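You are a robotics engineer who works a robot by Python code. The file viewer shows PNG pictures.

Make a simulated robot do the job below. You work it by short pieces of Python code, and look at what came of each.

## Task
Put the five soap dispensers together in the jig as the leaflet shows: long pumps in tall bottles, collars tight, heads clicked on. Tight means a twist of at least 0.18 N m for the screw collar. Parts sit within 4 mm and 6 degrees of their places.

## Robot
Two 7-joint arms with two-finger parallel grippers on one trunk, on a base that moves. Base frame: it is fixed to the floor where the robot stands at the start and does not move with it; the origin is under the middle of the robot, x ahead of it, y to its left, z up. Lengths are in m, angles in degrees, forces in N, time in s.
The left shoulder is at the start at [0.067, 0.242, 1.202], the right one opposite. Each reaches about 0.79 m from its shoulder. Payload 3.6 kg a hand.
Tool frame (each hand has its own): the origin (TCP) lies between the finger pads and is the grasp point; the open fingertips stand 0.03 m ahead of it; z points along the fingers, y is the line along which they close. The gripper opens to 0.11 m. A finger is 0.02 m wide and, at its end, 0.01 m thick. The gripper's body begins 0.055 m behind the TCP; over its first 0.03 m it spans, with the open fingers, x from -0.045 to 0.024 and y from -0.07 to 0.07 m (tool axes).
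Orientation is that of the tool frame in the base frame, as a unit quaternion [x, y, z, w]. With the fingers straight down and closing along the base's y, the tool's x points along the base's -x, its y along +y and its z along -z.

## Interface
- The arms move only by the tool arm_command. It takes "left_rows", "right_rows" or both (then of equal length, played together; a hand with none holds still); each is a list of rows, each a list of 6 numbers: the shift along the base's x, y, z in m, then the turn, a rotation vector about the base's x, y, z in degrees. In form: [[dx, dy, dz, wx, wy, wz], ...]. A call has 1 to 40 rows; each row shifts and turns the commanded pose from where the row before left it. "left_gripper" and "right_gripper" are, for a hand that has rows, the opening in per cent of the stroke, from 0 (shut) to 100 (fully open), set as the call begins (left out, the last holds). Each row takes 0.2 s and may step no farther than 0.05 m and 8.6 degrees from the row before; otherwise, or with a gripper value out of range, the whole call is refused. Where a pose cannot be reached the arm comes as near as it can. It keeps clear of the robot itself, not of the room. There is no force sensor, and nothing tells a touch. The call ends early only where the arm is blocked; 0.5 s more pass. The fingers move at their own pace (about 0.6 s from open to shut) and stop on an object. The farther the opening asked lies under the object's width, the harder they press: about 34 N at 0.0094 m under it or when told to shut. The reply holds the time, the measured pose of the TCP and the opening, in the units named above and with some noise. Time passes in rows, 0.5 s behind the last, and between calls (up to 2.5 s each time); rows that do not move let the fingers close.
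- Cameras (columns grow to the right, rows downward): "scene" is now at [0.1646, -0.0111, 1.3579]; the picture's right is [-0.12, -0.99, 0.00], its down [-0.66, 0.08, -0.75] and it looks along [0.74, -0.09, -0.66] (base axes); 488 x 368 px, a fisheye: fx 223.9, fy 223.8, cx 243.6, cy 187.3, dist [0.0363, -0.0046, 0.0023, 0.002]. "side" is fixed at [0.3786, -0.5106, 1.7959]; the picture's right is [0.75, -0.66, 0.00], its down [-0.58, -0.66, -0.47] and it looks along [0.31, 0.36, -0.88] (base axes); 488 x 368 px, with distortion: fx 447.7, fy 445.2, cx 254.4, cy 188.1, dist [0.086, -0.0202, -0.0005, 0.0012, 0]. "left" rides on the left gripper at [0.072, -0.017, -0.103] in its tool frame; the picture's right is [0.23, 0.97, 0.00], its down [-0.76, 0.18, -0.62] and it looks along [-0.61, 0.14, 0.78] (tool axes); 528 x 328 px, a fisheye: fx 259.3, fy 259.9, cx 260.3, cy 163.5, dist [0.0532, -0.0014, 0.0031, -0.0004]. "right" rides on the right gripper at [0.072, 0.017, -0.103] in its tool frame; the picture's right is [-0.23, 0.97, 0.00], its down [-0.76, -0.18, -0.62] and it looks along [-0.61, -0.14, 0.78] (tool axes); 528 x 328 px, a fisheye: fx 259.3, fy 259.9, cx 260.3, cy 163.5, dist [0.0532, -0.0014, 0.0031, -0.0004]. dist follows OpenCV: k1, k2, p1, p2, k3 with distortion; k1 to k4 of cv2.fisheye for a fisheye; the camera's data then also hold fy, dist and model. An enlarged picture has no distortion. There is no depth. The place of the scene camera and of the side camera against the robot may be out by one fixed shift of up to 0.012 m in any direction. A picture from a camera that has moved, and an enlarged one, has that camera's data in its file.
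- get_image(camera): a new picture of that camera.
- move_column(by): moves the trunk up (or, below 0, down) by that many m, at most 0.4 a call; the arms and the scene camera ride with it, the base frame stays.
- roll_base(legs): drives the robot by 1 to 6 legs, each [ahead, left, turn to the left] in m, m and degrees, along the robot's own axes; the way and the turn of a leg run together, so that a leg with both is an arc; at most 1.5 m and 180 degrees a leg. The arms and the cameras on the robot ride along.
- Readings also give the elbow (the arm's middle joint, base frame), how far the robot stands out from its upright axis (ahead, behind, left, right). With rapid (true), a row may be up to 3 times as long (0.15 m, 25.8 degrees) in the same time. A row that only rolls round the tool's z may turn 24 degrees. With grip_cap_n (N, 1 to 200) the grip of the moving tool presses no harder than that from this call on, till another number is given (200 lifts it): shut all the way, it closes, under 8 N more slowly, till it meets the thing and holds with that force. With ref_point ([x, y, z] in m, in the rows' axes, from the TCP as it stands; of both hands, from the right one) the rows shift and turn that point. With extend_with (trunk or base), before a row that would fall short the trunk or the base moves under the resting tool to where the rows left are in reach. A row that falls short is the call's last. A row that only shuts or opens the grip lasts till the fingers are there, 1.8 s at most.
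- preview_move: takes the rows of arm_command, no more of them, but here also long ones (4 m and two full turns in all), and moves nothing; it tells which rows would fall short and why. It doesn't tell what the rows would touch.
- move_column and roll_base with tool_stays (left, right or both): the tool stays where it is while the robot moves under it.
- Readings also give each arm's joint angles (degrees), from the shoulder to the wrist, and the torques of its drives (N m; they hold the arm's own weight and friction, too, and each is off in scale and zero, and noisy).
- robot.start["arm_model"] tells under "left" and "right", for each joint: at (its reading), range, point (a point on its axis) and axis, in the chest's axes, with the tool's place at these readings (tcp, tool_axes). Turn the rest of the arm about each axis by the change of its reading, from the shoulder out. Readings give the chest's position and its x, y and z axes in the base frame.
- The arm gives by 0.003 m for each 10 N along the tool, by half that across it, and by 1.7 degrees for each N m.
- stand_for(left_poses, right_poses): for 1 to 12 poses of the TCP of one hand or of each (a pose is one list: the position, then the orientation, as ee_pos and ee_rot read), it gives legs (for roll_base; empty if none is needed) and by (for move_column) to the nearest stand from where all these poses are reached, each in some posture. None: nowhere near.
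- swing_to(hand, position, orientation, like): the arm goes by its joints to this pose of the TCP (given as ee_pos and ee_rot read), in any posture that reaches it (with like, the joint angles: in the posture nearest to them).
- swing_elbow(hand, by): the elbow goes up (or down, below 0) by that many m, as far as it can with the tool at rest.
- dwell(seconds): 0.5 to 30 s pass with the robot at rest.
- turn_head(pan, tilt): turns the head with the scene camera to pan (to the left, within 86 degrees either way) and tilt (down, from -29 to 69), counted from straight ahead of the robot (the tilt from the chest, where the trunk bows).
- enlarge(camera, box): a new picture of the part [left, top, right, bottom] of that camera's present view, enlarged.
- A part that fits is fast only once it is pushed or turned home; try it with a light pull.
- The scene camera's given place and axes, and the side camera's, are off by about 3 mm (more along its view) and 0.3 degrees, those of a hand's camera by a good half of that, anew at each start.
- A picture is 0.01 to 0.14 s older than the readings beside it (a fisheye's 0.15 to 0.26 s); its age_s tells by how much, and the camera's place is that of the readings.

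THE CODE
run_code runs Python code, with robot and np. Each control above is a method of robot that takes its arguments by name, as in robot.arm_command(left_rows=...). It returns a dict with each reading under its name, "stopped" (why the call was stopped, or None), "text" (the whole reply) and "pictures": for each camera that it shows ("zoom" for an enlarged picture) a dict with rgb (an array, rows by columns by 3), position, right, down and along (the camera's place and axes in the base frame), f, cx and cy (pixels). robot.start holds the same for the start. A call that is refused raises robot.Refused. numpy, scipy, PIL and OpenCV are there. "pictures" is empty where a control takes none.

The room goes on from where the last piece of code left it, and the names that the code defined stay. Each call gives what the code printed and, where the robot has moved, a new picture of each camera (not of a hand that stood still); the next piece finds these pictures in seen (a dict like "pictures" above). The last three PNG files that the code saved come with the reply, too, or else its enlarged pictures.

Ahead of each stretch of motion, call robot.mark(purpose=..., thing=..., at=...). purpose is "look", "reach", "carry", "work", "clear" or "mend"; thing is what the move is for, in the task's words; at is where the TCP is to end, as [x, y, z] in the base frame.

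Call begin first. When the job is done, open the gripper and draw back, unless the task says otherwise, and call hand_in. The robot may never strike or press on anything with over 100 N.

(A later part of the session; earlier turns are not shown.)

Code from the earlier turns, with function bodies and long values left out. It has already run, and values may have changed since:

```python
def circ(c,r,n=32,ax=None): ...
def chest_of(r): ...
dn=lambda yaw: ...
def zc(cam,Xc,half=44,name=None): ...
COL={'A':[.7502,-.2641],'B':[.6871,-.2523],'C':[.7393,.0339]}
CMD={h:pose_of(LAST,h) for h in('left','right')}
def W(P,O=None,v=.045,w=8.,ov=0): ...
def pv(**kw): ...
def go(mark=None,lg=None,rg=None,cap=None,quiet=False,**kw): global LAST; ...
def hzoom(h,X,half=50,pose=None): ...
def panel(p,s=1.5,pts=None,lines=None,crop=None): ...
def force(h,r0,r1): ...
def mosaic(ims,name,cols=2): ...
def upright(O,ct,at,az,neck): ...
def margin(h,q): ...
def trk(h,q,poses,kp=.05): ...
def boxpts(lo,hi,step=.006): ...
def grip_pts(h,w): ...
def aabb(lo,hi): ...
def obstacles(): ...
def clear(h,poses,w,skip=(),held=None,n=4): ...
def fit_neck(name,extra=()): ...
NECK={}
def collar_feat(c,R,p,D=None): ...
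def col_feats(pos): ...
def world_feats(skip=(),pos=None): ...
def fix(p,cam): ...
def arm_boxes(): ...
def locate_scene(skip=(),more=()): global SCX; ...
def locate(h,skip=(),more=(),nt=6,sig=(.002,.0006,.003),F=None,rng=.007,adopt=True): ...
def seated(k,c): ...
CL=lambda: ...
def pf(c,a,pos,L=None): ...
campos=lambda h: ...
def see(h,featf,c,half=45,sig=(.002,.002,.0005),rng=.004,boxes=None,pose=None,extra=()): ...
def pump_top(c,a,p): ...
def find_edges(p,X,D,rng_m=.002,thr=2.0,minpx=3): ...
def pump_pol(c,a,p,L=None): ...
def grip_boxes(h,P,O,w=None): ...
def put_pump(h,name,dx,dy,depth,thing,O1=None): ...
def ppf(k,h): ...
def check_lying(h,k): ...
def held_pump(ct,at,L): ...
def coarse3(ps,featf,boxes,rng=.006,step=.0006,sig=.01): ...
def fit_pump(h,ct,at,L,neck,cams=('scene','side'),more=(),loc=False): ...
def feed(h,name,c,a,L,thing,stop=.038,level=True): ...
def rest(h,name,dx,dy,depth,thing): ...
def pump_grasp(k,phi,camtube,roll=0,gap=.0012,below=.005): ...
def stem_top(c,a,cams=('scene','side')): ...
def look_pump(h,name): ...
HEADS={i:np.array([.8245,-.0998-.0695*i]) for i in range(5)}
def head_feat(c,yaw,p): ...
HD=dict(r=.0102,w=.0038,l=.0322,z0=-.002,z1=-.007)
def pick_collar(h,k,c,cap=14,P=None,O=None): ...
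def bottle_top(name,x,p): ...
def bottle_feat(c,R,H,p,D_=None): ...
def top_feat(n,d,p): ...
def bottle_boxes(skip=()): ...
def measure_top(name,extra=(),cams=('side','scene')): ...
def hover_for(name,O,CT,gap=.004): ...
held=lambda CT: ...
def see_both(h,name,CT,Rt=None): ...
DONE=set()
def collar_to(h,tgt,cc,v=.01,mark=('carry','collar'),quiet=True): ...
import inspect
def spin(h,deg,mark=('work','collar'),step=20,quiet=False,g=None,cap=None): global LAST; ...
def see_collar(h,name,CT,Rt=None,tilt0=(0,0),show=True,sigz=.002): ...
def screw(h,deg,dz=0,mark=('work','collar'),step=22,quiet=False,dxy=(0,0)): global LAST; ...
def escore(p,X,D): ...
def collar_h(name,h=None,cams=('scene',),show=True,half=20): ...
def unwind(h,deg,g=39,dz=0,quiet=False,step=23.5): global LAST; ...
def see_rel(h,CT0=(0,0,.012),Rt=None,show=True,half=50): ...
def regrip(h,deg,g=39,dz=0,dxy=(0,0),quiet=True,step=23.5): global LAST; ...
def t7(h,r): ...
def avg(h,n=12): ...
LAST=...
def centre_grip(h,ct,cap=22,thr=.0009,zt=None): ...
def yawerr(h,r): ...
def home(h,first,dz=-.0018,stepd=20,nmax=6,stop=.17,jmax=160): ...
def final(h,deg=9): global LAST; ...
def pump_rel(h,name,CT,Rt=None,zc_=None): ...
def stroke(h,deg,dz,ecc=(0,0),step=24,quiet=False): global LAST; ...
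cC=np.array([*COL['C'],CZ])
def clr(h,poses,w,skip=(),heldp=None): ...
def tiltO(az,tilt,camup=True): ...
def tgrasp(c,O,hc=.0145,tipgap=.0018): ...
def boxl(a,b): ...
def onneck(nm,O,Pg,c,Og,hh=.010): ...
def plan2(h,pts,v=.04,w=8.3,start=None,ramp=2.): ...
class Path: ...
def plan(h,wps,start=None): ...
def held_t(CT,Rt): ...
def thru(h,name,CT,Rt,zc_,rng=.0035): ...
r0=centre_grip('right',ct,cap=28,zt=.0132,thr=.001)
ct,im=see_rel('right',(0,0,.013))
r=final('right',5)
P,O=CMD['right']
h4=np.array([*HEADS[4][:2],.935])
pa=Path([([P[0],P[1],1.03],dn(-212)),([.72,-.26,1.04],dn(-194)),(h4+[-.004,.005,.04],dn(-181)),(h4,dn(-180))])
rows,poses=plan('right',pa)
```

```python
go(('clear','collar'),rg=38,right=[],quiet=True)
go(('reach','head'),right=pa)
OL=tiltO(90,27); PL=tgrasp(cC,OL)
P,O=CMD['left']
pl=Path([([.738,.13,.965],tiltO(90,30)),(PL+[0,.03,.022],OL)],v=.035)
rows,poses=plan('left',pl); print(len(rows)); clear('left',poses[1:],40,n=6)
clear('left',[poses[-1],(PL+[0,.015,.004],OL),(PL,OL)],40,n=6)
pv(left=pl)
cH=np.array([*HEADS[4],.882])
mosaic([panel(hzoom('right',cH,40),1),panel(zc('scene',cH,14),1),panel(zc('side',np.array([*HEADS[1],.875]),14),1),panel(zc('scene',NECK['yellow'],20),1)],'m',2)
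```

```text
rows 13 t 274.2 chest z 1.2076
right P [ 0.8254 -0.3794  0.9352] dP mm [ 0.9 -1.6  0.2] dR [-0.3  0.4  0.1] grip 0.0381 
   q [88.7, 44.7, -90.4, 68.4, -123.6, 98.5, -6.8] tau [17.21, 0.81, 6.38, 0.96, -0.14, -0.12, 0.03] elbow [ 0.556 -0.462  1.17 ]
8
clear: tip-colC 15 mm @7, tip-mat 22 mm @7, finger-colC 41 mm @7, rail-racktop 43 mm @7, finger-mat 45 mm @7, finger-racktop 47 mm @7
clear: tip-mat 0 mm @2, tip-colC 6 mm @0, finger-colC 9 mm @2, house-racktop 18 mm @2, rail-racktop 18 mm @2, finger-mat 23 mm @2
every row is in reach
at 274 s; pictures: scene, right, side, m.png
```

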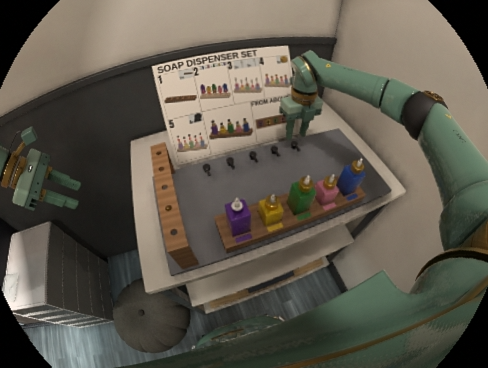

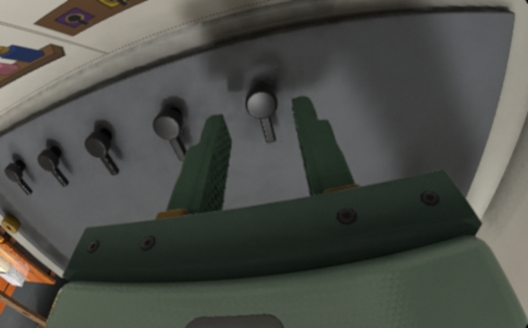

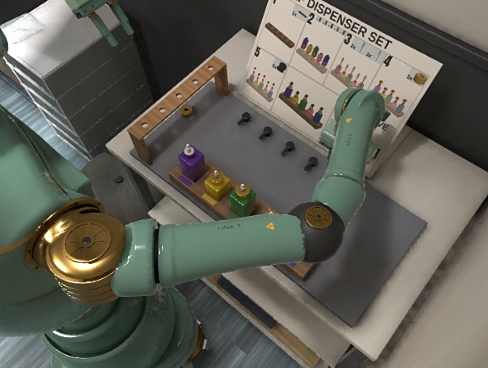

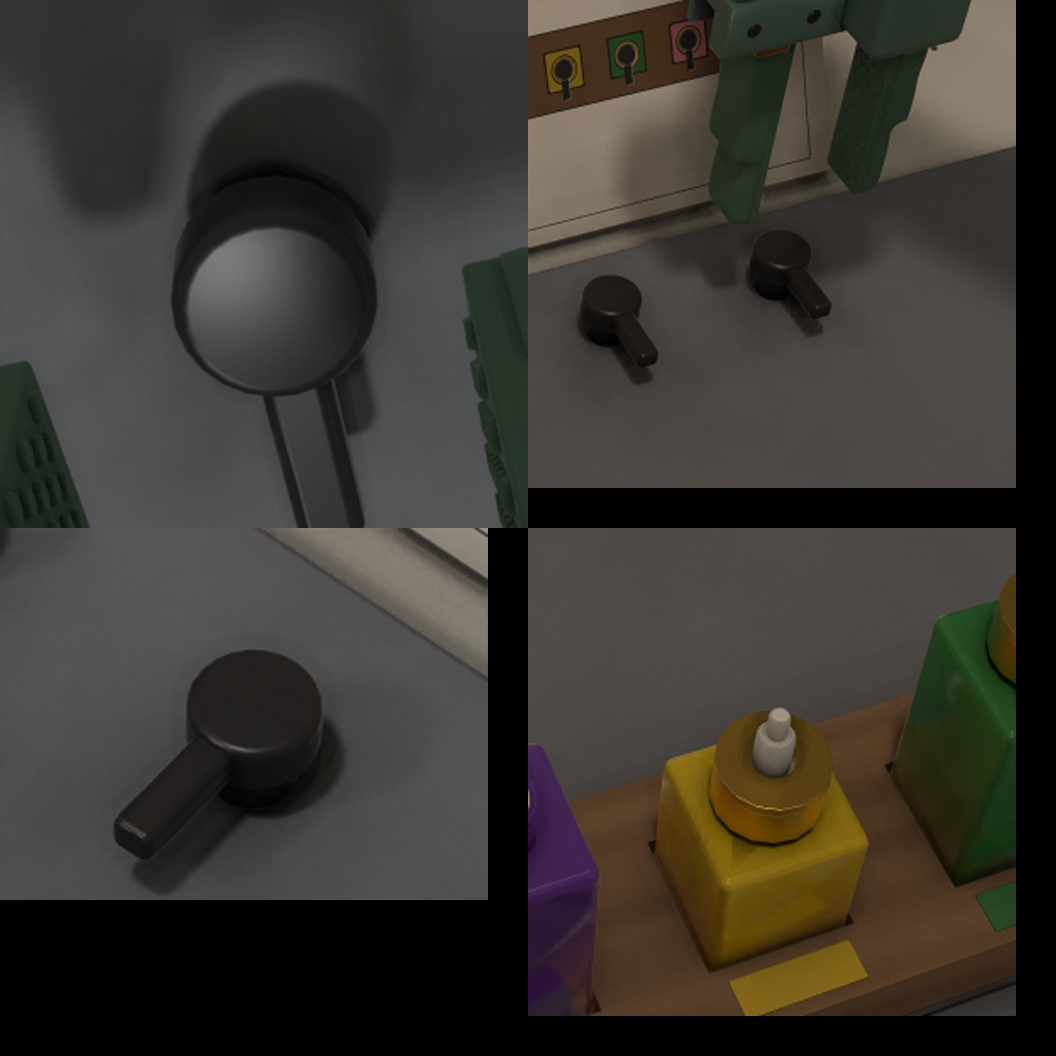

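```python
go(('reach','collar'),left=pl,lg=41)
bxl=grip_boxes('left',*CMD['left'])+[obstacles()['racktop']]
dx,im=see('left',lambda x,p:collar_feat(cC+x,np.eye(3),p),cC,half=45,sig=(.003,.003,.002),rng=.006,boxes=bxl)
P,O=CMD['left']; FL=[P+np.array([[xx,s*.0205,-.03],[xx,s*.0205,.0285],[-xx,s*.0205,.0285],[-xx,s*.0205,-.03]])@O.T for s in(1,-1) for xx in(.009,)]
mosaic([im,panel(zc('side',cC+[0,.02,.01],30),1,lines=FL+[circ(cC,.0149)]),panel(zc('scene',cC+[0,.04,.02],30),1,lines=FL)],'m',3)
```

```text
rows 8 t 276.2 chest z 1.2076
left P [0.7413 0.068  0.9143] dP mm [ 0.3 -3.8 -3. ] dR [ 0.1  0.3 -0.4] grip 0.0408 
   q [78.9, 37.7, -86.4, 96.1, -109.8, 72.1, -55.7] tau [15.13, 0.74, 7.63, 1.93, 0.17, -0.32, -0.1] elbow [0.572 0.384 1.125]
seen shift mm [-2.5  2.1 -1.6] [(38, 0.44)]
at 276 s; pictures: scene, left, side, m.png
```

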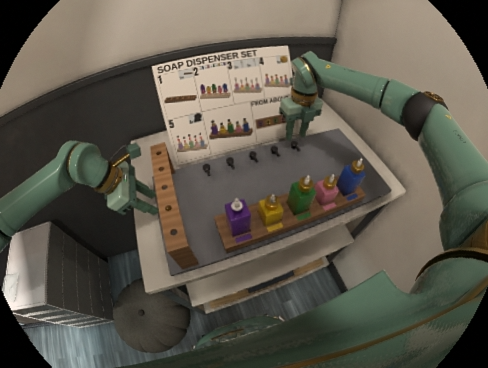

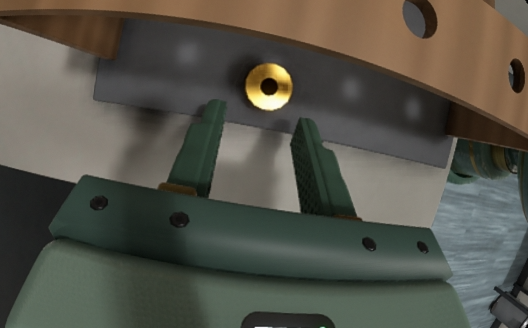

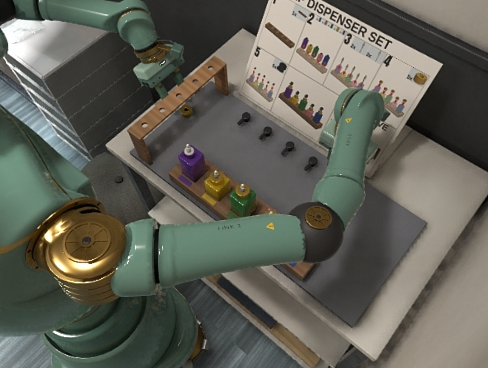

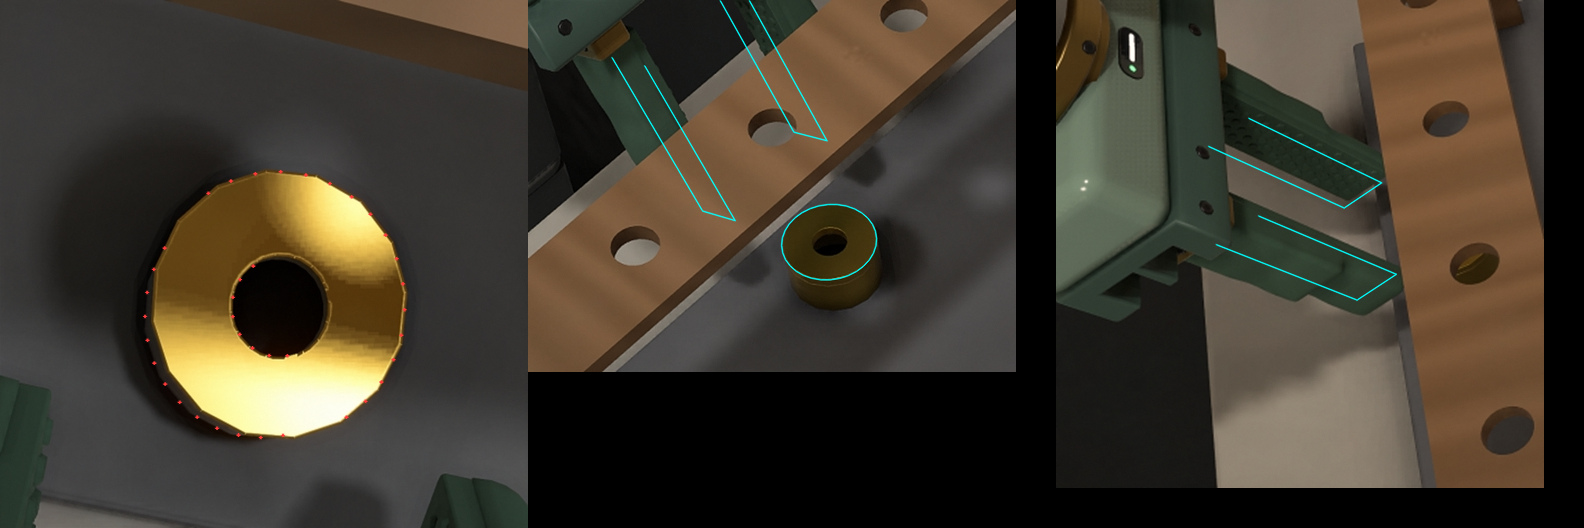

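```python
CMD['left']=(CMD['left'][0]-dx*[1,1,0],CMD['left'][1])
r0=LAST
r=go(('reach','collar'),left=[W(PL+[0,.018,.005],v=.015)]); print(force('left',r0,r))
bxl=grip_boxes('left',*CMD['left'])+[obstacles()['racktop']]
dx,im=see('left',lambda x,p:collar_feat(cC+x,np.eye(3),p),cC,half=45,sig=(.003,.003,.002),rng=.004,boxes=bxl)
P,O=CMD['left']; FL=[P+np.array([[xx,s*.0205,-.03],[xx,s*.0205,.0285],[-xx,s*.0205,.0285],[-xx,s*.0205,-.03]])@O.T for s in(1,-1) for xx in(.009,)]
mosaic([im,panel(zc('side',cC+[0,.01,.005],20),1,lines=FL+[circ(cC,.0149)]),panel(zc('scene',cC+[0,.04,.02],30),1,lines=FL)],'m',3)
```

```text
rows 2 t 277.0 chest z 1.2076
left P [0.7398 0.059  0.8988] dP mm [-1.2 -0.8 -1.5] dR [ 0.   0.1 -0.4] grip 0.0408 
   q [77.1, 36.2, -87.0, 95.1, -111.1, 70.3, -54.6] tau [15.8, 0.17, 7.26, 1.84, 0.18, -0.29, -0.14] elbow [0.571 0.381 1.115]
[ 0.1  0.  -0.1]
seen shift mm [ 0.9 -0.5 -3.3] [(34, 0.61)]
at 277 s; pictures: scene, left, side, m.png
```

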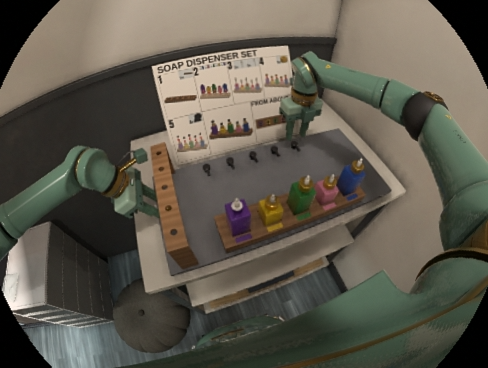

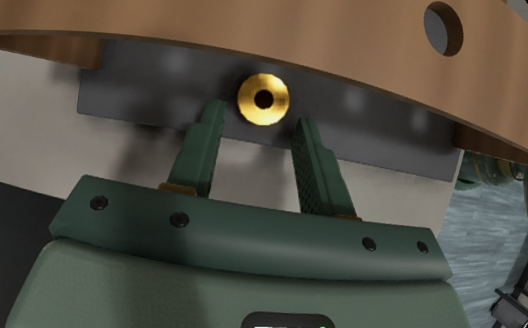

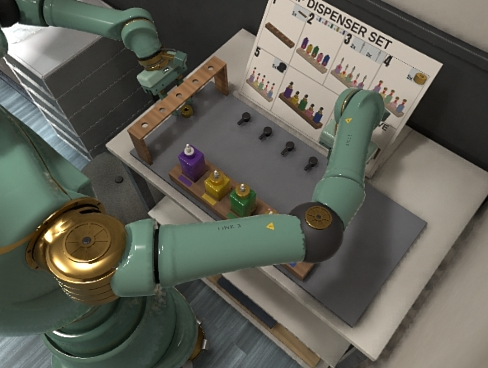

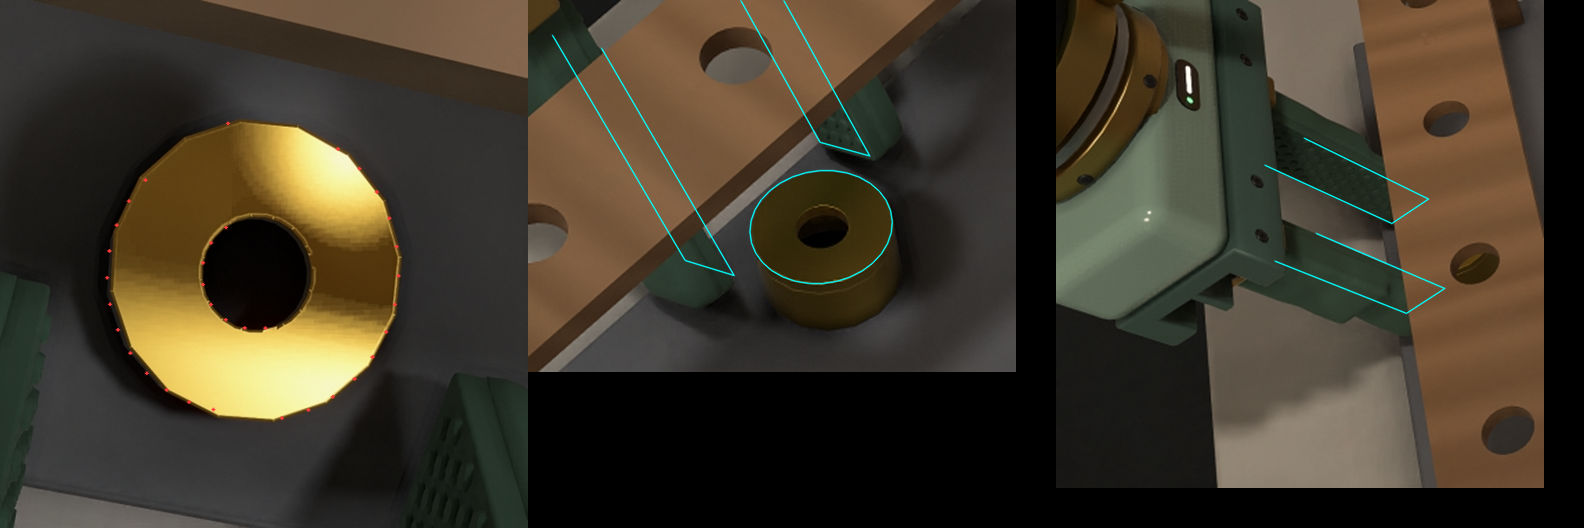

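```python
r0=LAST; Pg=PL+[.0006,0,.0004]
r=go(('reach','collar'),left=[W(Pg,v=.012)]); f=force('left',r0,r); print(f); assert np.linalg.norm(f)<8
r=go(lg=0,cap=22,left=[],quiet=True); print(r['left_grip_width'])
COL.pop('C'); CT=(cC+[.0006,0,0]-Pg)@OL; RtC=OL.T.copy(); print(CT)
P,O=CMD['left']; FL=[P+np.array([[xx,s*.015,-.03],[xx,s*.015,.0285],[-xx,s*.015,.0285],[-xx,s*.015,-.03]])@O.T for s in(1,-1) for xx in(.009,)]
mosaic([panel(zc('side',cC+[0,.0,.005],20),1.5,lines=FL+[circ(cC,.0149)])],'m',3)
CH=chest_of(LAST)
for az in (90,110,130):
    O2=tiltO(az,27); H_=hover_for('purple',O2,CT,gap=.005)
    pa=Path([(Pg+[0,.033,.012],None),([.725,.095,.98],tiltO(90+(az-90)*.2,27)),([.69,.05,1.045],tiltO(90+(az-90)*.5,27)),([.63,-.085,1.066],tiltO(90+(az-90)*.9,27)),(H_+[0,0,.012],O2),(H_,O2)],v=.04)
    rows,poses=plan('left',pa); print(az,len(rows)); m=clear('left',poses[1:],30,held=held_t(CT,RtC),skip=('mat',),n=6)
    print(trk('left',LAST['left_joint angles'],poses[3::4]+[poses[-1],(NECK['purple']+[0,0,.023],dn(az+180))]))
```

```text
rows 2 t 277.7 chest z 1.2065
left P [0.7383 0.0403 0.8933] dP mm [-3.3 -1.5 -2.4] dR [ 0.1  0.3 -0.4] grip 0.0408 
   q [78.3, 33.5, -89.1, 94.1, -110.9, 68.5, -52.0] tau [15.97, 0.76, 6.96, 1.37, 0.04, -0.33, -0.11] elbow [0.583 0.366 1.115]
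[-0.7 -0.5  0.5]
0.0296
[ 0.0004 -0.      0.0181]
90 12
clear: held-purple_top 8 mm @11, tip-purple_top 10 mm @11, held-racktop 23 mm @4, rail-racktop 26 mm @0, house-racktop 28 mm @0, held-purple_neck 30 mm @11
([[84, 43, -87, 102, -107, 74, -55], [95, 37, -83, 115, -108, 82, -36], [97, 14, -86, 113, -116, 80, -13], [96, 14, -87, 113, -117, 78, -12], [98, -3, -92, 95, -123, 107, 155]], 17, np.float64(0.0), 70, 180)
110 12
clear: held-purple_top 8 mm @11, tip-purple_top 10 mm @11, held-racktop 23 mm @4, rail-racktop 26 mm @0, tip-racktop 27 mm @3, house-racktop 28 mm @0
([[83, 43, -87, 102, -108, 73, -53], [95, 37, -83, 119, -115, 81, -19], [99, 13, -88, 118, -128, 83, 15], [100, 13, -90, 118, -127, 80, 17], [94, -3, -89, 95, -129, 112, 172]], 0, np.float64(0.002), 70, 180)
130 13
clear: held-purple_top 8 mm @12, tip-purple_top 10 mm @12, held-racktop 23 mm @4, tip-racktop 25 mm @4, rail-racktop 25 mm @0, house-racktop 27 mm @0
([[83, 43, -87, 102, -109, 72, -51], [94, 40, -83, 121, -120, 82, -9], [103, 13, -88, 120, -133, 89, 32], [103, 8, -93, 120, -136, 88, 41], [81, -5, -76, 95, -156, 135, 172]], 0, np.float64(0.018), 70, 180)
at 279 s; pictures: scene, left, side, m.png
```

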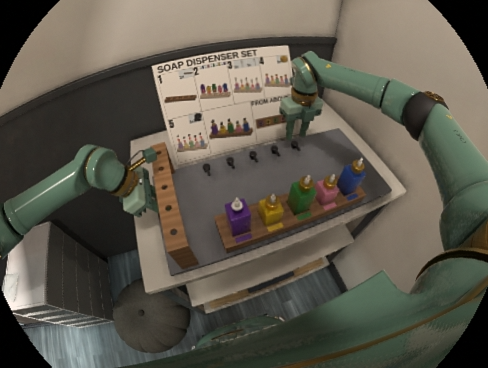

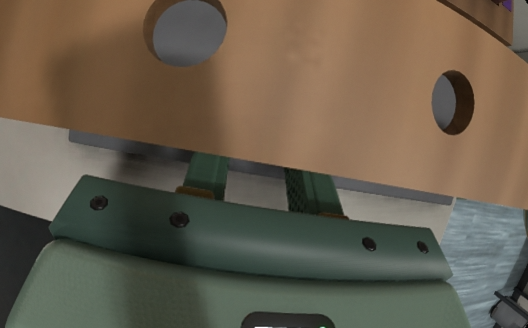

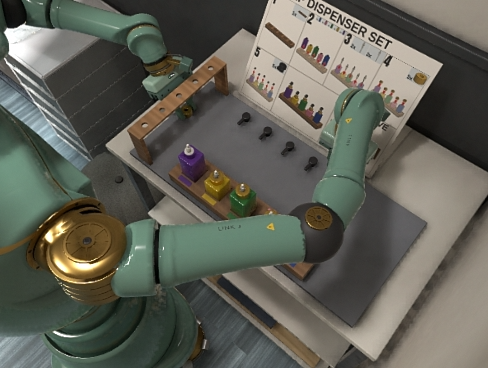

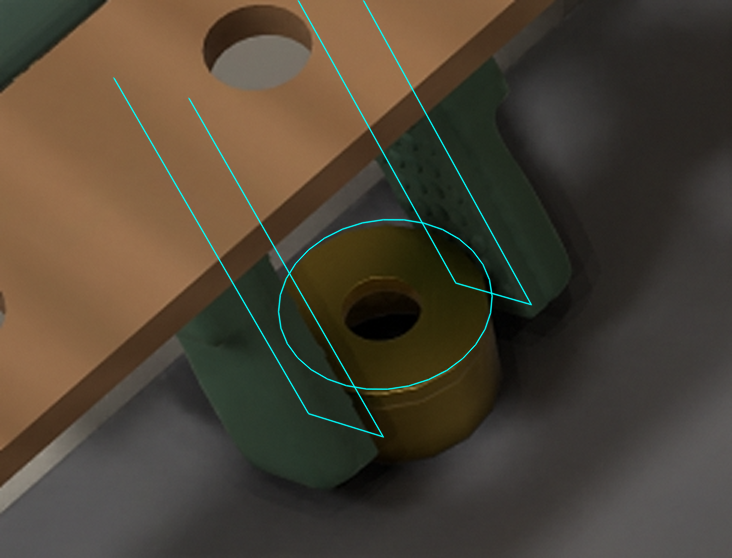

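```python
az=100; O2=tiltO(az,27); H_=hover_for('purple',O2,CT,gap=.005)
pa=Path([(Pg+[0,.033,.012],None),([.725,.095,.98],tiltO(92,27)),([.69,.05,1.045],tiltO(95,27)),([.63,-.085,1.066],tiltO(99,27)),(H_+[0,0,.012],O2),(H_,O2)],v=.04)
rows,poses=plan('left',pa); m=clear('left',poses[1:],30,held=held_t(CT,RtC),skip=('mat',),n=4); assert m>.004
assert 'every row' in pv(left=pa)['text']
go(('carry','collar'),left=pa)
CT,cc=see_both('left','purple',CT,Rt=RtC)
x,im=thru('left','purple',CT,RtC,cc[2]-NECK['purple'][2]); mosaic([im],'m2')
```

```text
clear: held-purple_top 8 mm @11, tip-purple_top 10 mm @11, held-racktop 23 mm @4, rail-racktop 26 mm @0
every row is in reach
rows 12 t 281.4 chest z 1.2065
left P [ 0.6078 -0.1084  1.0442] dP mm [-3.7  0.5 -0.9] dR [-0.1  0.4 -0.3] grip 0.0296 
   q [93.8, 13.6, -85.0, 116.5, -126.0, 83.4, 0.4] tau [13.54, -0.47, 7.15, 0.33, -0.14, -0.47, -0.14] elbow [0.63  0.264 1.19 ]
left true-cmd mm [-3.9 -0.1  1.3] deg [-0.3   0.37 -0.14] {'n': 70, 'med': 0.39, 'inl': 1.0} | reading-true [ 0.2  0.5 -2.2] | cam-true [ 1.1  0.1 -2.8]
seen shift mm [-0.   0.3 -0.8] [(32, 1.39)]
collar in tool [-0.0003 -0.0001  0.0186] | collar-stem mm [-4.   0.2 46.1] collar-neck [-4.7  1.5 46.1]
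pump-collar mm [-1.4 -2.5] 8.9 hole shift [-0.3  0.   0.3]
at 281 s; pictures: scene, left, side, m.png, m2.png
```

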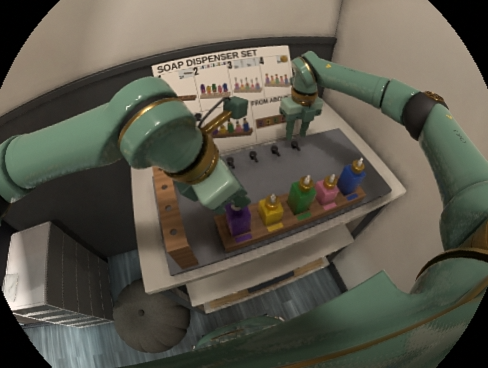

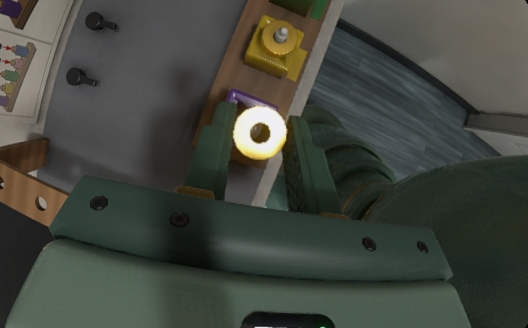

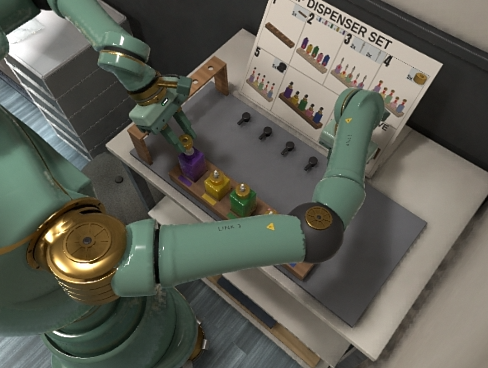

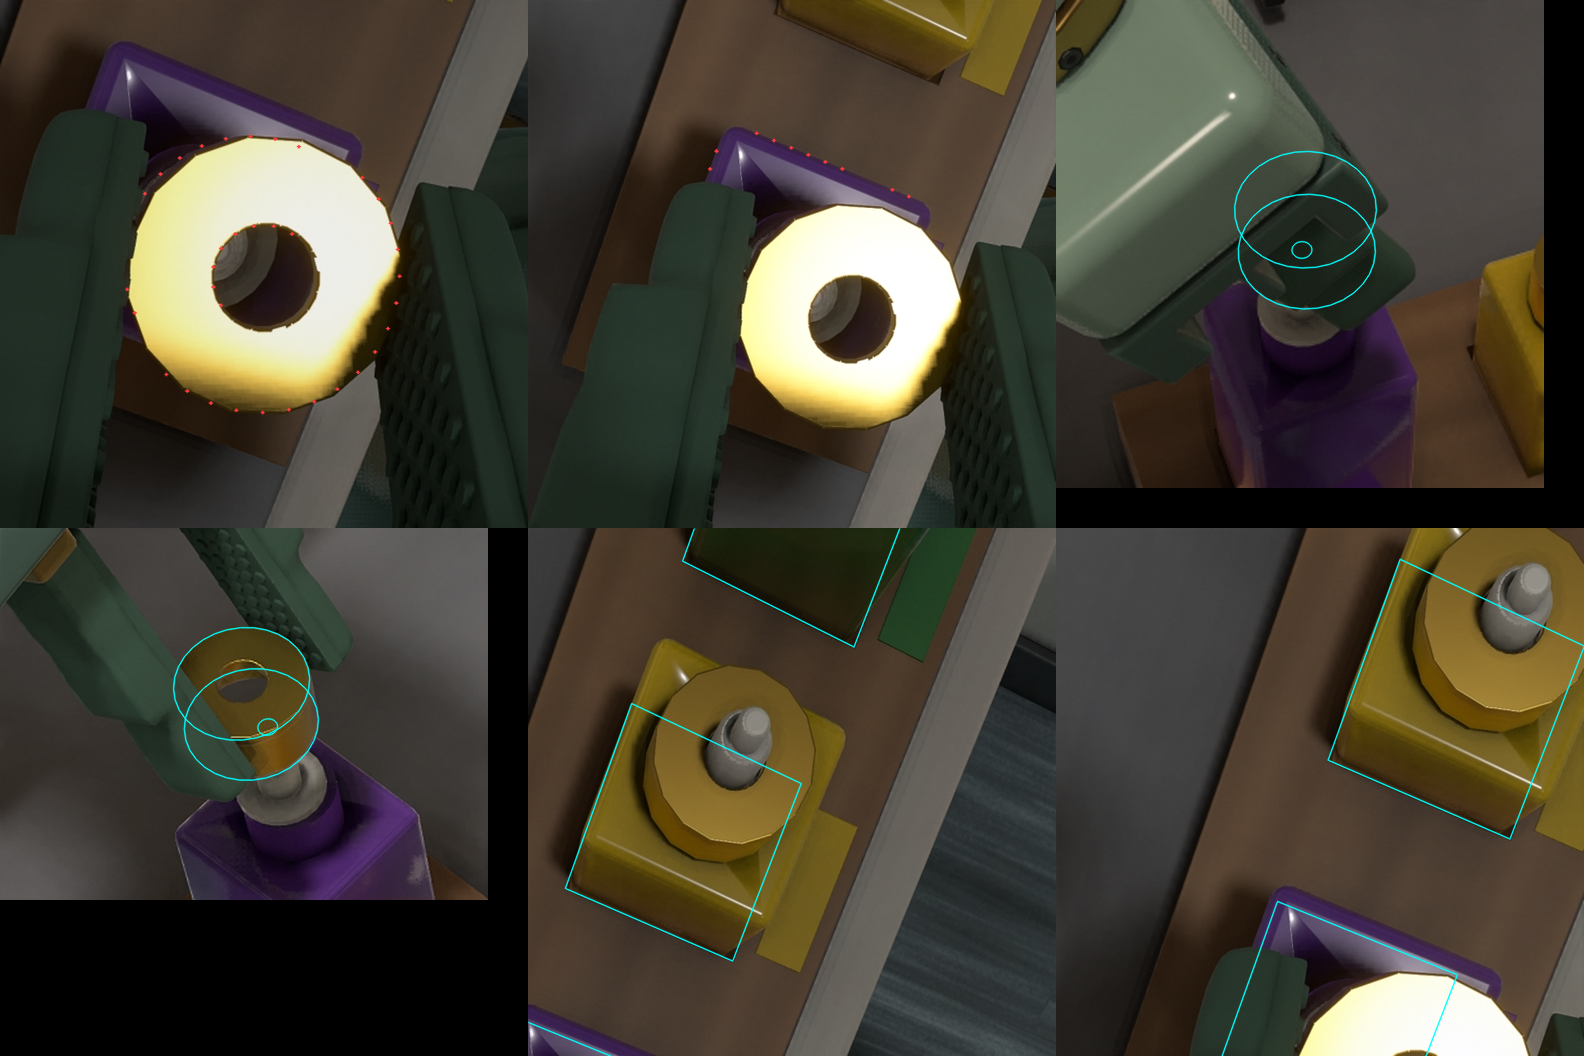

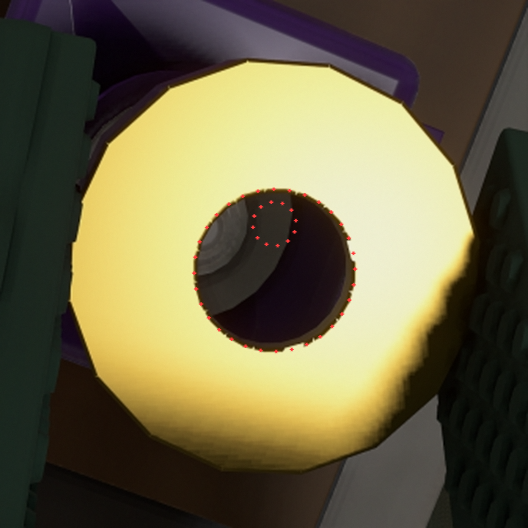

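```python
r0=LAST; P,O=CMD['left']
r=go(('carry','collar'),left=[W(P+[.0052,-.0006,-.017],v=.012)]); print(force('left',r0,r))
CT,cc=see_both('left','purple',CT,Rt=RtC)
x,im=thru('left','purple',CT,RtC,cc[2]-NECK['purple'][2]); mosaic([im],'m2')
```

```text
rows 2 t 282.2 chest z 1.2065
left P [ 0.6123 -0.1101  1.0256] dP mm [-0.5 -0.6 -3.8] dR [-0.1  0.2 -0.2] grip 0.0296 
   q [92.0, 13.8, -86.6, 115.5, -127.4, 81.8, -0.1] tau [15.29, -0.03, 7.54, 0.52, -0.07, -0.37, -0.17] elbow [0.631 0.264 1.176]
[ 0.4 -2.4 -3.3]
left true-cmd mm [-0.2  0.7  0.4] deg [-0.2   0.24 -0.14] {'n': 89, 'med': 0.36, 'inl': 0.92} | reading-true [-0.3 -1.3 -4.2] | cam-true [ 1.4 -0.7 -3.9]
seen shift mm [-0.1  0.  -0.5] [(32, 1.04)]
collar in tool [-0.0006  0.      0.0191] | collar-stem mm [ 0.9  0.3 29. ] collar-neck [ 0.2  1.7 29. ]
pump-collar mm [-1.9 -0.4] 20.0 hole shift [-0.3  0.   0.3]
at 282 s; pictures: scene, left, side, m.png, m2.png
```

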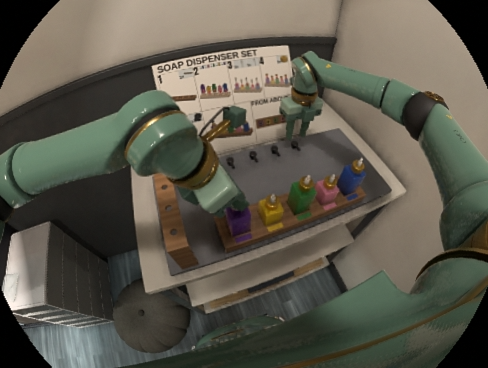

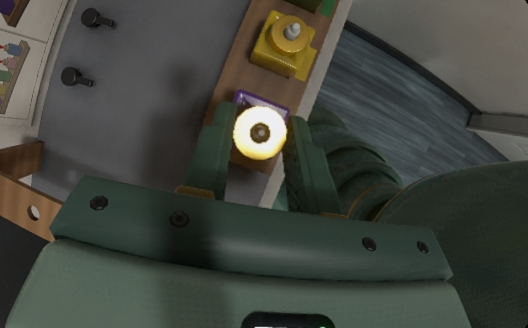

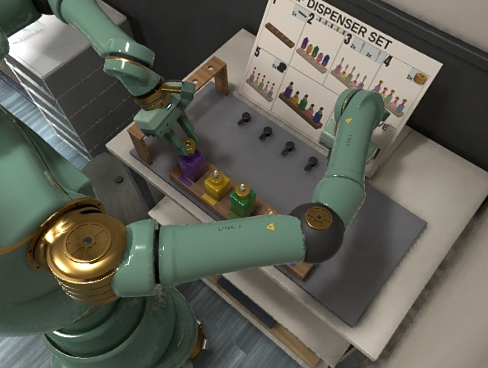

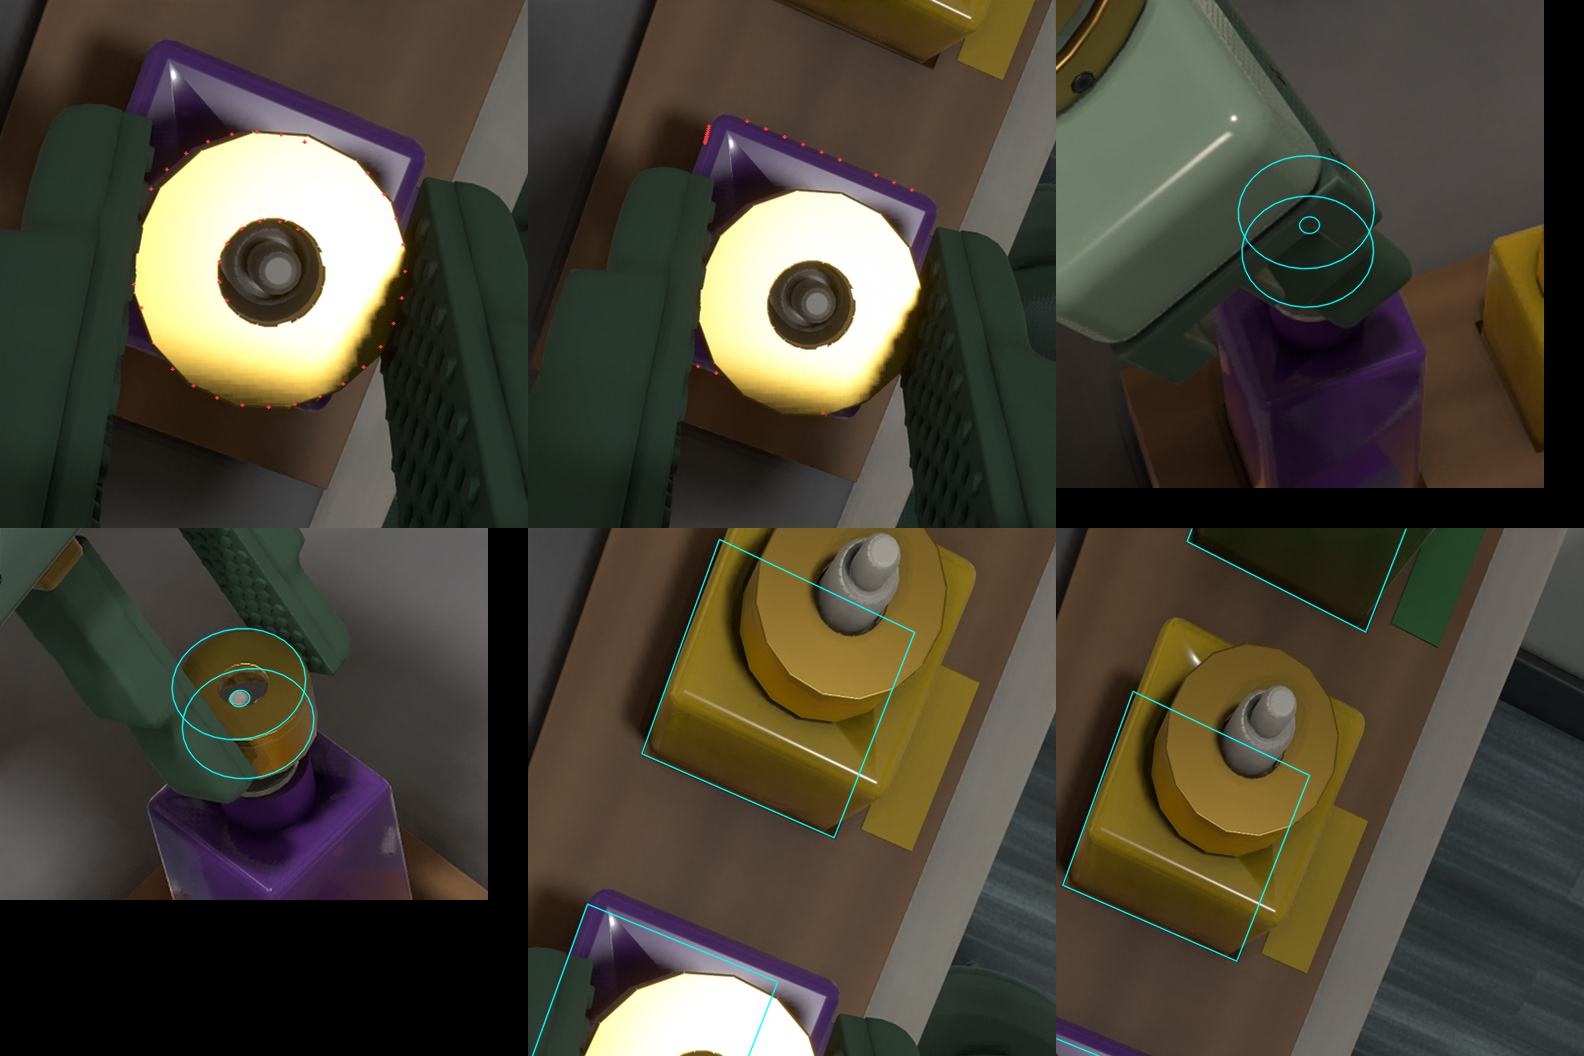

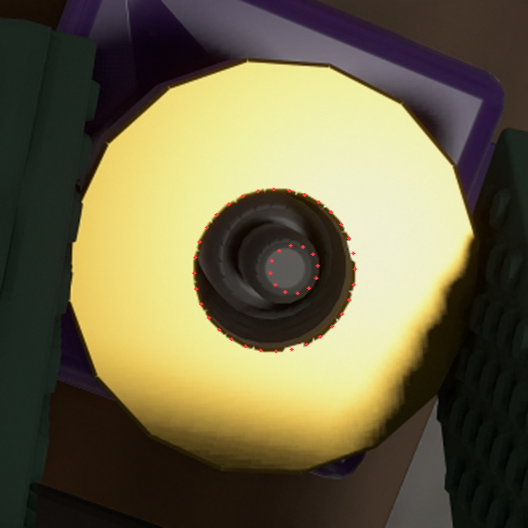

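```python
r0=LAST; P,O=CMD['left']
r=go(('carry','collar'),left=[W(P+[-.0013,-.0009,-.0075],v=.012)]); print(force('left',r0,r))
CT,cc=see_both('left','purple',CT,Rt=RtC)
x,im=thru('left','purple',CT,RtC,cc[2]-NECK['purple'][2]); mosaic([im,panel(zc('side',cc,12),1.4)],'m')
```

```text
rows 1 t 282.7 chest z 1.2065
left P [ 0.6132 -0.1107  1.0192] dP mm [ 1.9 -1.  -3.1] dR [-0.   0.3 -0.3] grip 0.0296 
   q [91.4, 13.7, -87.2, 115.5, -128.1, 81.2, 0.2] tau [14.43, -0.66, 7.17, 0.47, -0.21, -0.49, -0.08] elbow [0.63  0.263 1.168]
[-0.6  2.1  2.3]
left true-cmd mm [2.1 0.9 2. ] deg [-0.32  0.44 -0.17] {'n': 105, 'med': 0.37, 'inl': 0.95} | reading-true [-0.2 -1.8 -5.2] | cam-true [-0.6 -1.9 -3.8]
seen shift mm [-0.1 -0.  -0.4] [(32, 0.8)]
collar in tool [-0.0007  0.0001  0.0194] | collar-stem mm [ 1.6  0.3 23.2] collar-neck [ 0.9  1.6 23.2]
pump-collar mm [-2.1 -0.4] 20.0 hole shift [-0.3  0.1  0.4]
at 283 s; pictures: scene, left, side, m.png
```

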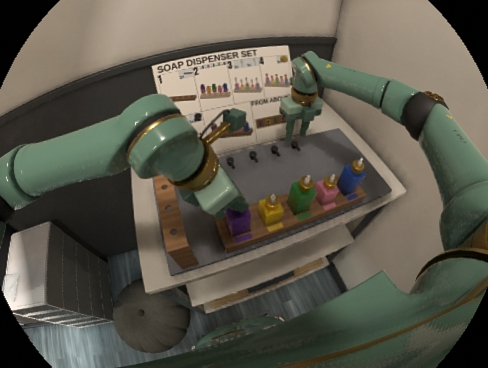

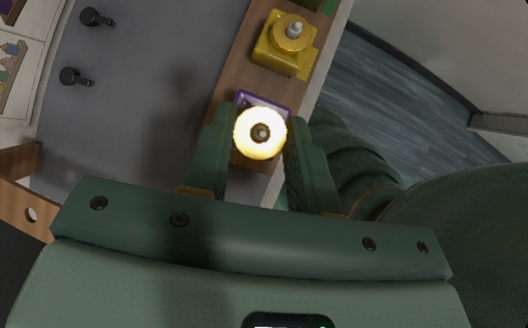

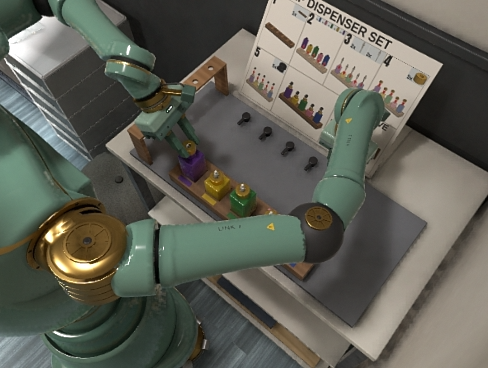

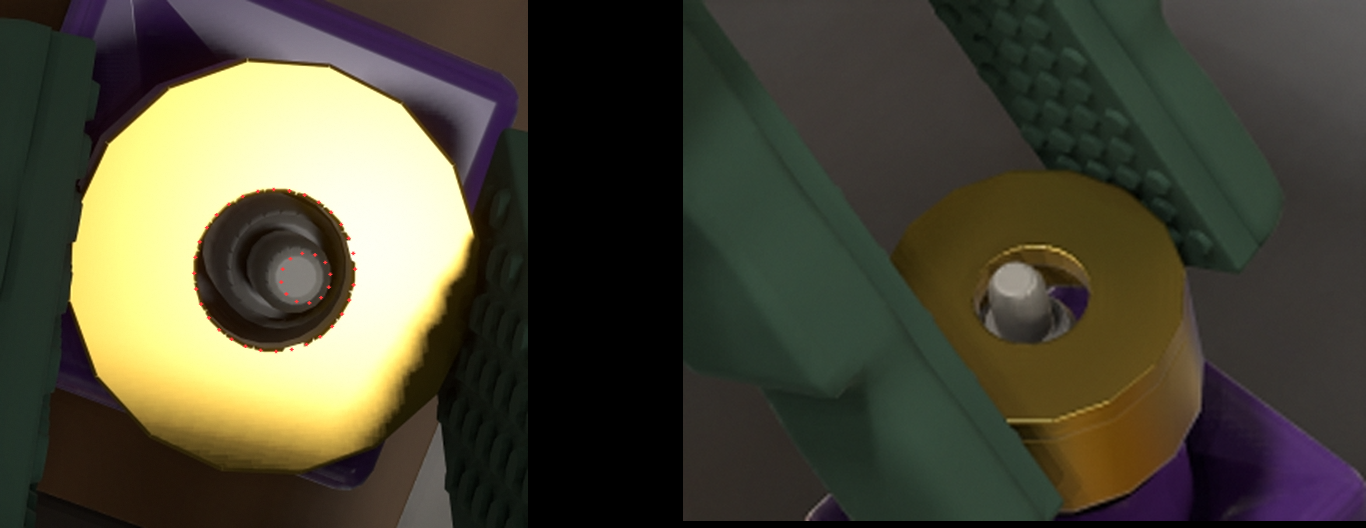

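```python
r0=LAST; P,O=CMD['left']
r=go(('carry','collar'),left=[W(P+[-.0018,-.0007,-.0018],v=.012)]); print(force('left',r0,r))
CT,cc=see_both('left','purple',CT,Rt=RtC)
x,im=thru('left','purple',CT,RtC,cc[2]-NECK['purple'][2]); mosaic([im,panel(zc('side',cc,12),1.4)],'m')
```

```text
rows 1 t 283.2 chest z 1.2065
left P [ 0.6116 -0.1112  1.0169] dP mm [ 0.  -1.7 -5.7] dR [-0.   0.3 -0.3] grip 0.0296 
   q [91.1, 13.5, -87.5, 115.5, -128.5, 81.1, 0.5] tau [14.24, -1.02, 7.63, 0.4, -0.25, -0.35, -0.02] elbow [0.629 0.262 1.172]
[-0.2 -1.  -0.5]
left true-cmd mm [ 1.3 -0.2 -1.1] deg [-0.02  0.39 -0.23] {'n': 100, 'med': 0.18, 'inl': 0.93} | reading-true [-1.3 -1.5 -4.5] | cam-true [-0.8 -1.3 -4.6]
seen shift mm [-0.  -0.  -0.1] [(31, 0.89)]
collar in tool [-0.0008  0.0001  0.0195] | collar-stem mm [ 1.  -0.6 20.1] collar-neck [ 0.4  0.8 20.1]
pump-collar mm [-1.5  0.5] 20.0 hole shift [-0.3  0.1  0.4]
at 283 s; pictures: scene, side, m.png
```

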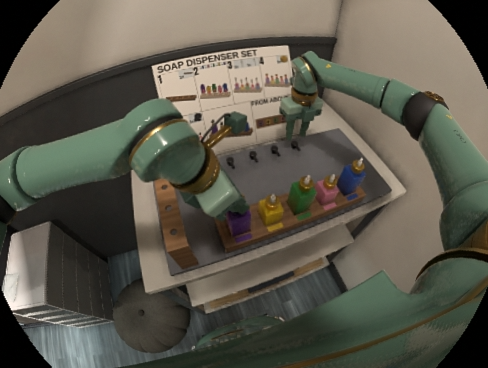

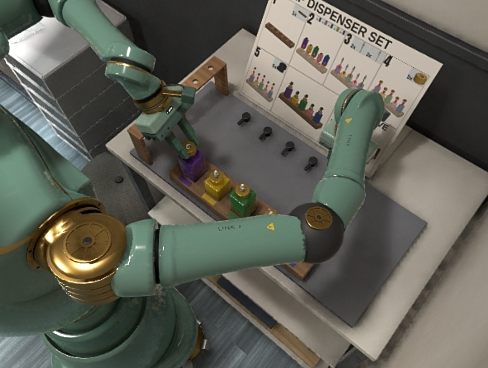

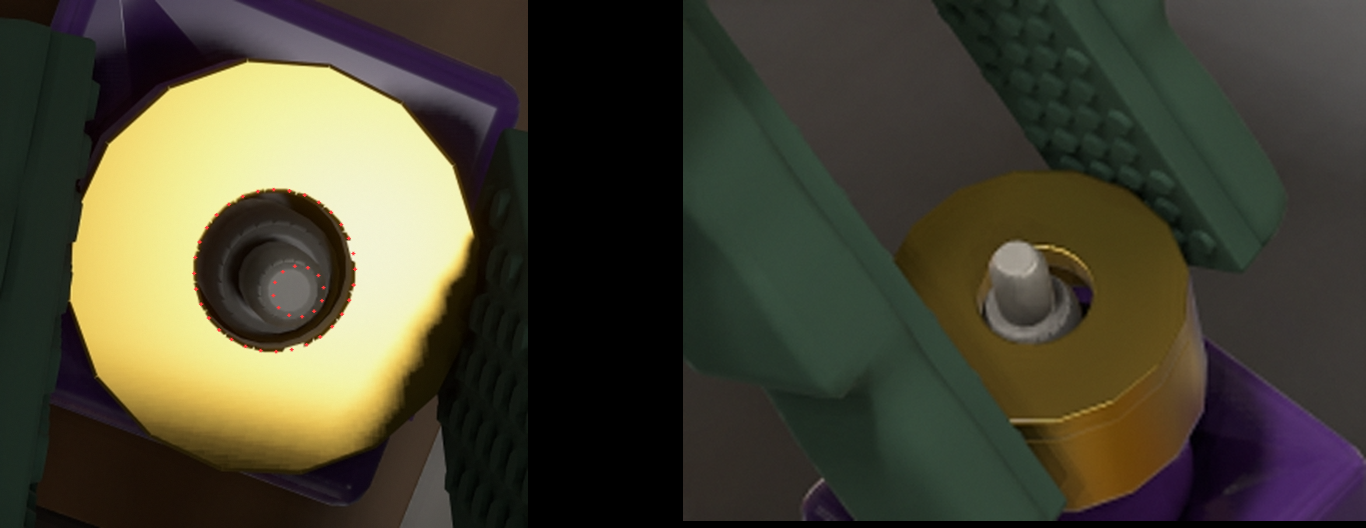

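```python
r0=LAST; P,O=CMD['left']
r=go(('carry','collar'),left=[W(P+[-.0008,0,0],v=.012),W(P+[-.0008,0,-.003],v=.012)]); print(force('left',r0,r))
CT,cc=see_both('left','purple',CT,Rt=RtC)
x,im=thru('left','purple',CT,RtC,cc[2]-NECK['purple'][2]); mosaic([im,panel(zc('side',cc,12),1.4)],'m')
```

```text
rows 2 t 283.9 chest z 1.2065
left P [ 0.6101 -0.1121  1.0159] dP mm [-2.  -2.3 -2.5] dR [-0.1  0.2 -0.2] grip 0.0296 
   q [90.9, 13.5, -87.7, 115.6, -128.9, 81.0, 0.8] tau [13.72, -0.49, 7.24, 1.06, -0.25, -0.44, -0.09] elbow [0.627 0.26  1.168]
[0.2 0.8 0.7]
left true-cmd mm [-1.7 -1.5 -0.8] deg [-0.2   0.11 -0.1 ] {'n': 118, 'med': 0.49, 'inl': 0.77} | reading-true [-0.4 -0.8 -1.7] | cam-true [ 0.1 -0.1 -1.7]
seen shift mm [-0.   0.   0.2] [(31, 0.86)]
collar in tool [-0.0007  0.0001  0.0193] | collar-stem mm [-1.3 -2.1 16.5] collar-neck [-2.  -0.7 16.5]
pump-collar mm [-0.  1.] 20.0 hole shift [-0.2  0.   0.4]
at 284 s; pictures: scene, side, m.png
```

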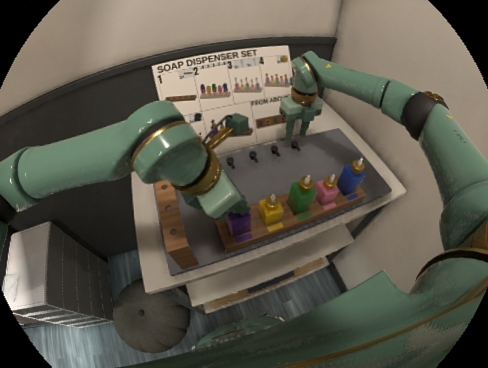

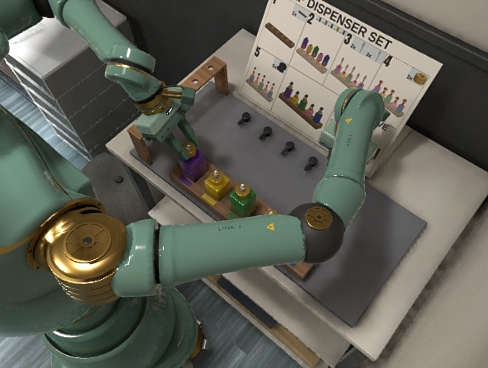

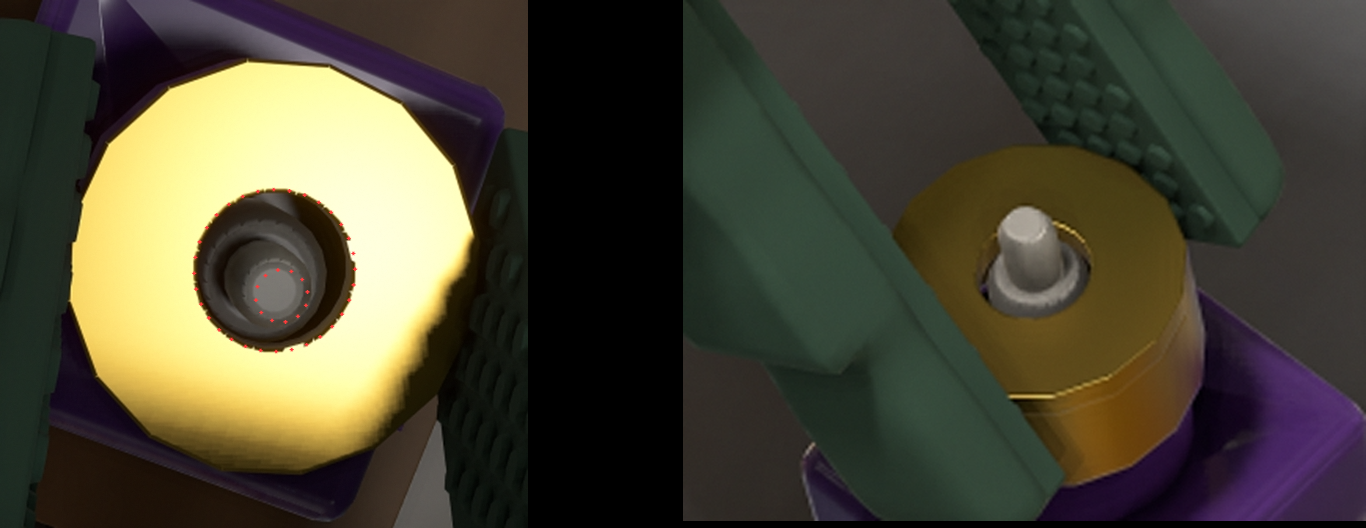

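```python
r0=LAST; P,O=CMD['left']
r=go(('carry','collar'),left=[W(P+[.0026,.0012,0],v=.012)]); print(force('left',r0,r))
CT,cc=see_both('left','purple',CT,Rt=RtC)
x,im=thru('left','purple',CT,RtC,cc[2]-NECK['purple'][2]); mosaic([im,panel(zc('side',cc,12),1.4)],'m2')
```

```text
rows 1 t 284.5 chest z 1.2066
left P [ 0.6126 -0.1114  1.0151] dP mm [-0.4 -1.3 -2.5] dR [-0.   0.3 -0.2] grip 0.0296 
   q [90.8, 13.6, -87.7, 115.2, -128.6, 80.8, 0.2] tau [14.0, -1.19, 7.66, 0.04, -0.19, -0.45, -0.14] elbow [0.63  0.263 1.17 ]
[-0.   0.1 -0.1]
left true-cmd mm [-0.8 -0.6 -1.7] deg [-0.16  0.21 -0.12] {'n': 122, 'med': 0.46, 'inl': 0.78} | reading-true [ 0.4 -0.7 -0.8] | cam-true [ 2.4  0.4 -0.8]
seen shift mm [0.  0.  0.1] [(31, 0.82)]
collar in tool [-0.0007  0.0001  0.0193] | collar-stem mm [ 0.4 -1.4 14.9] collar-neck [-0.2 -0.1 14.9]
pump-collar mm [-1.2 -0.1] 20.0 hole shift [-0.2  0.   0.4]
at 285 s; pictures: scene, side, m.png, m2.png
```

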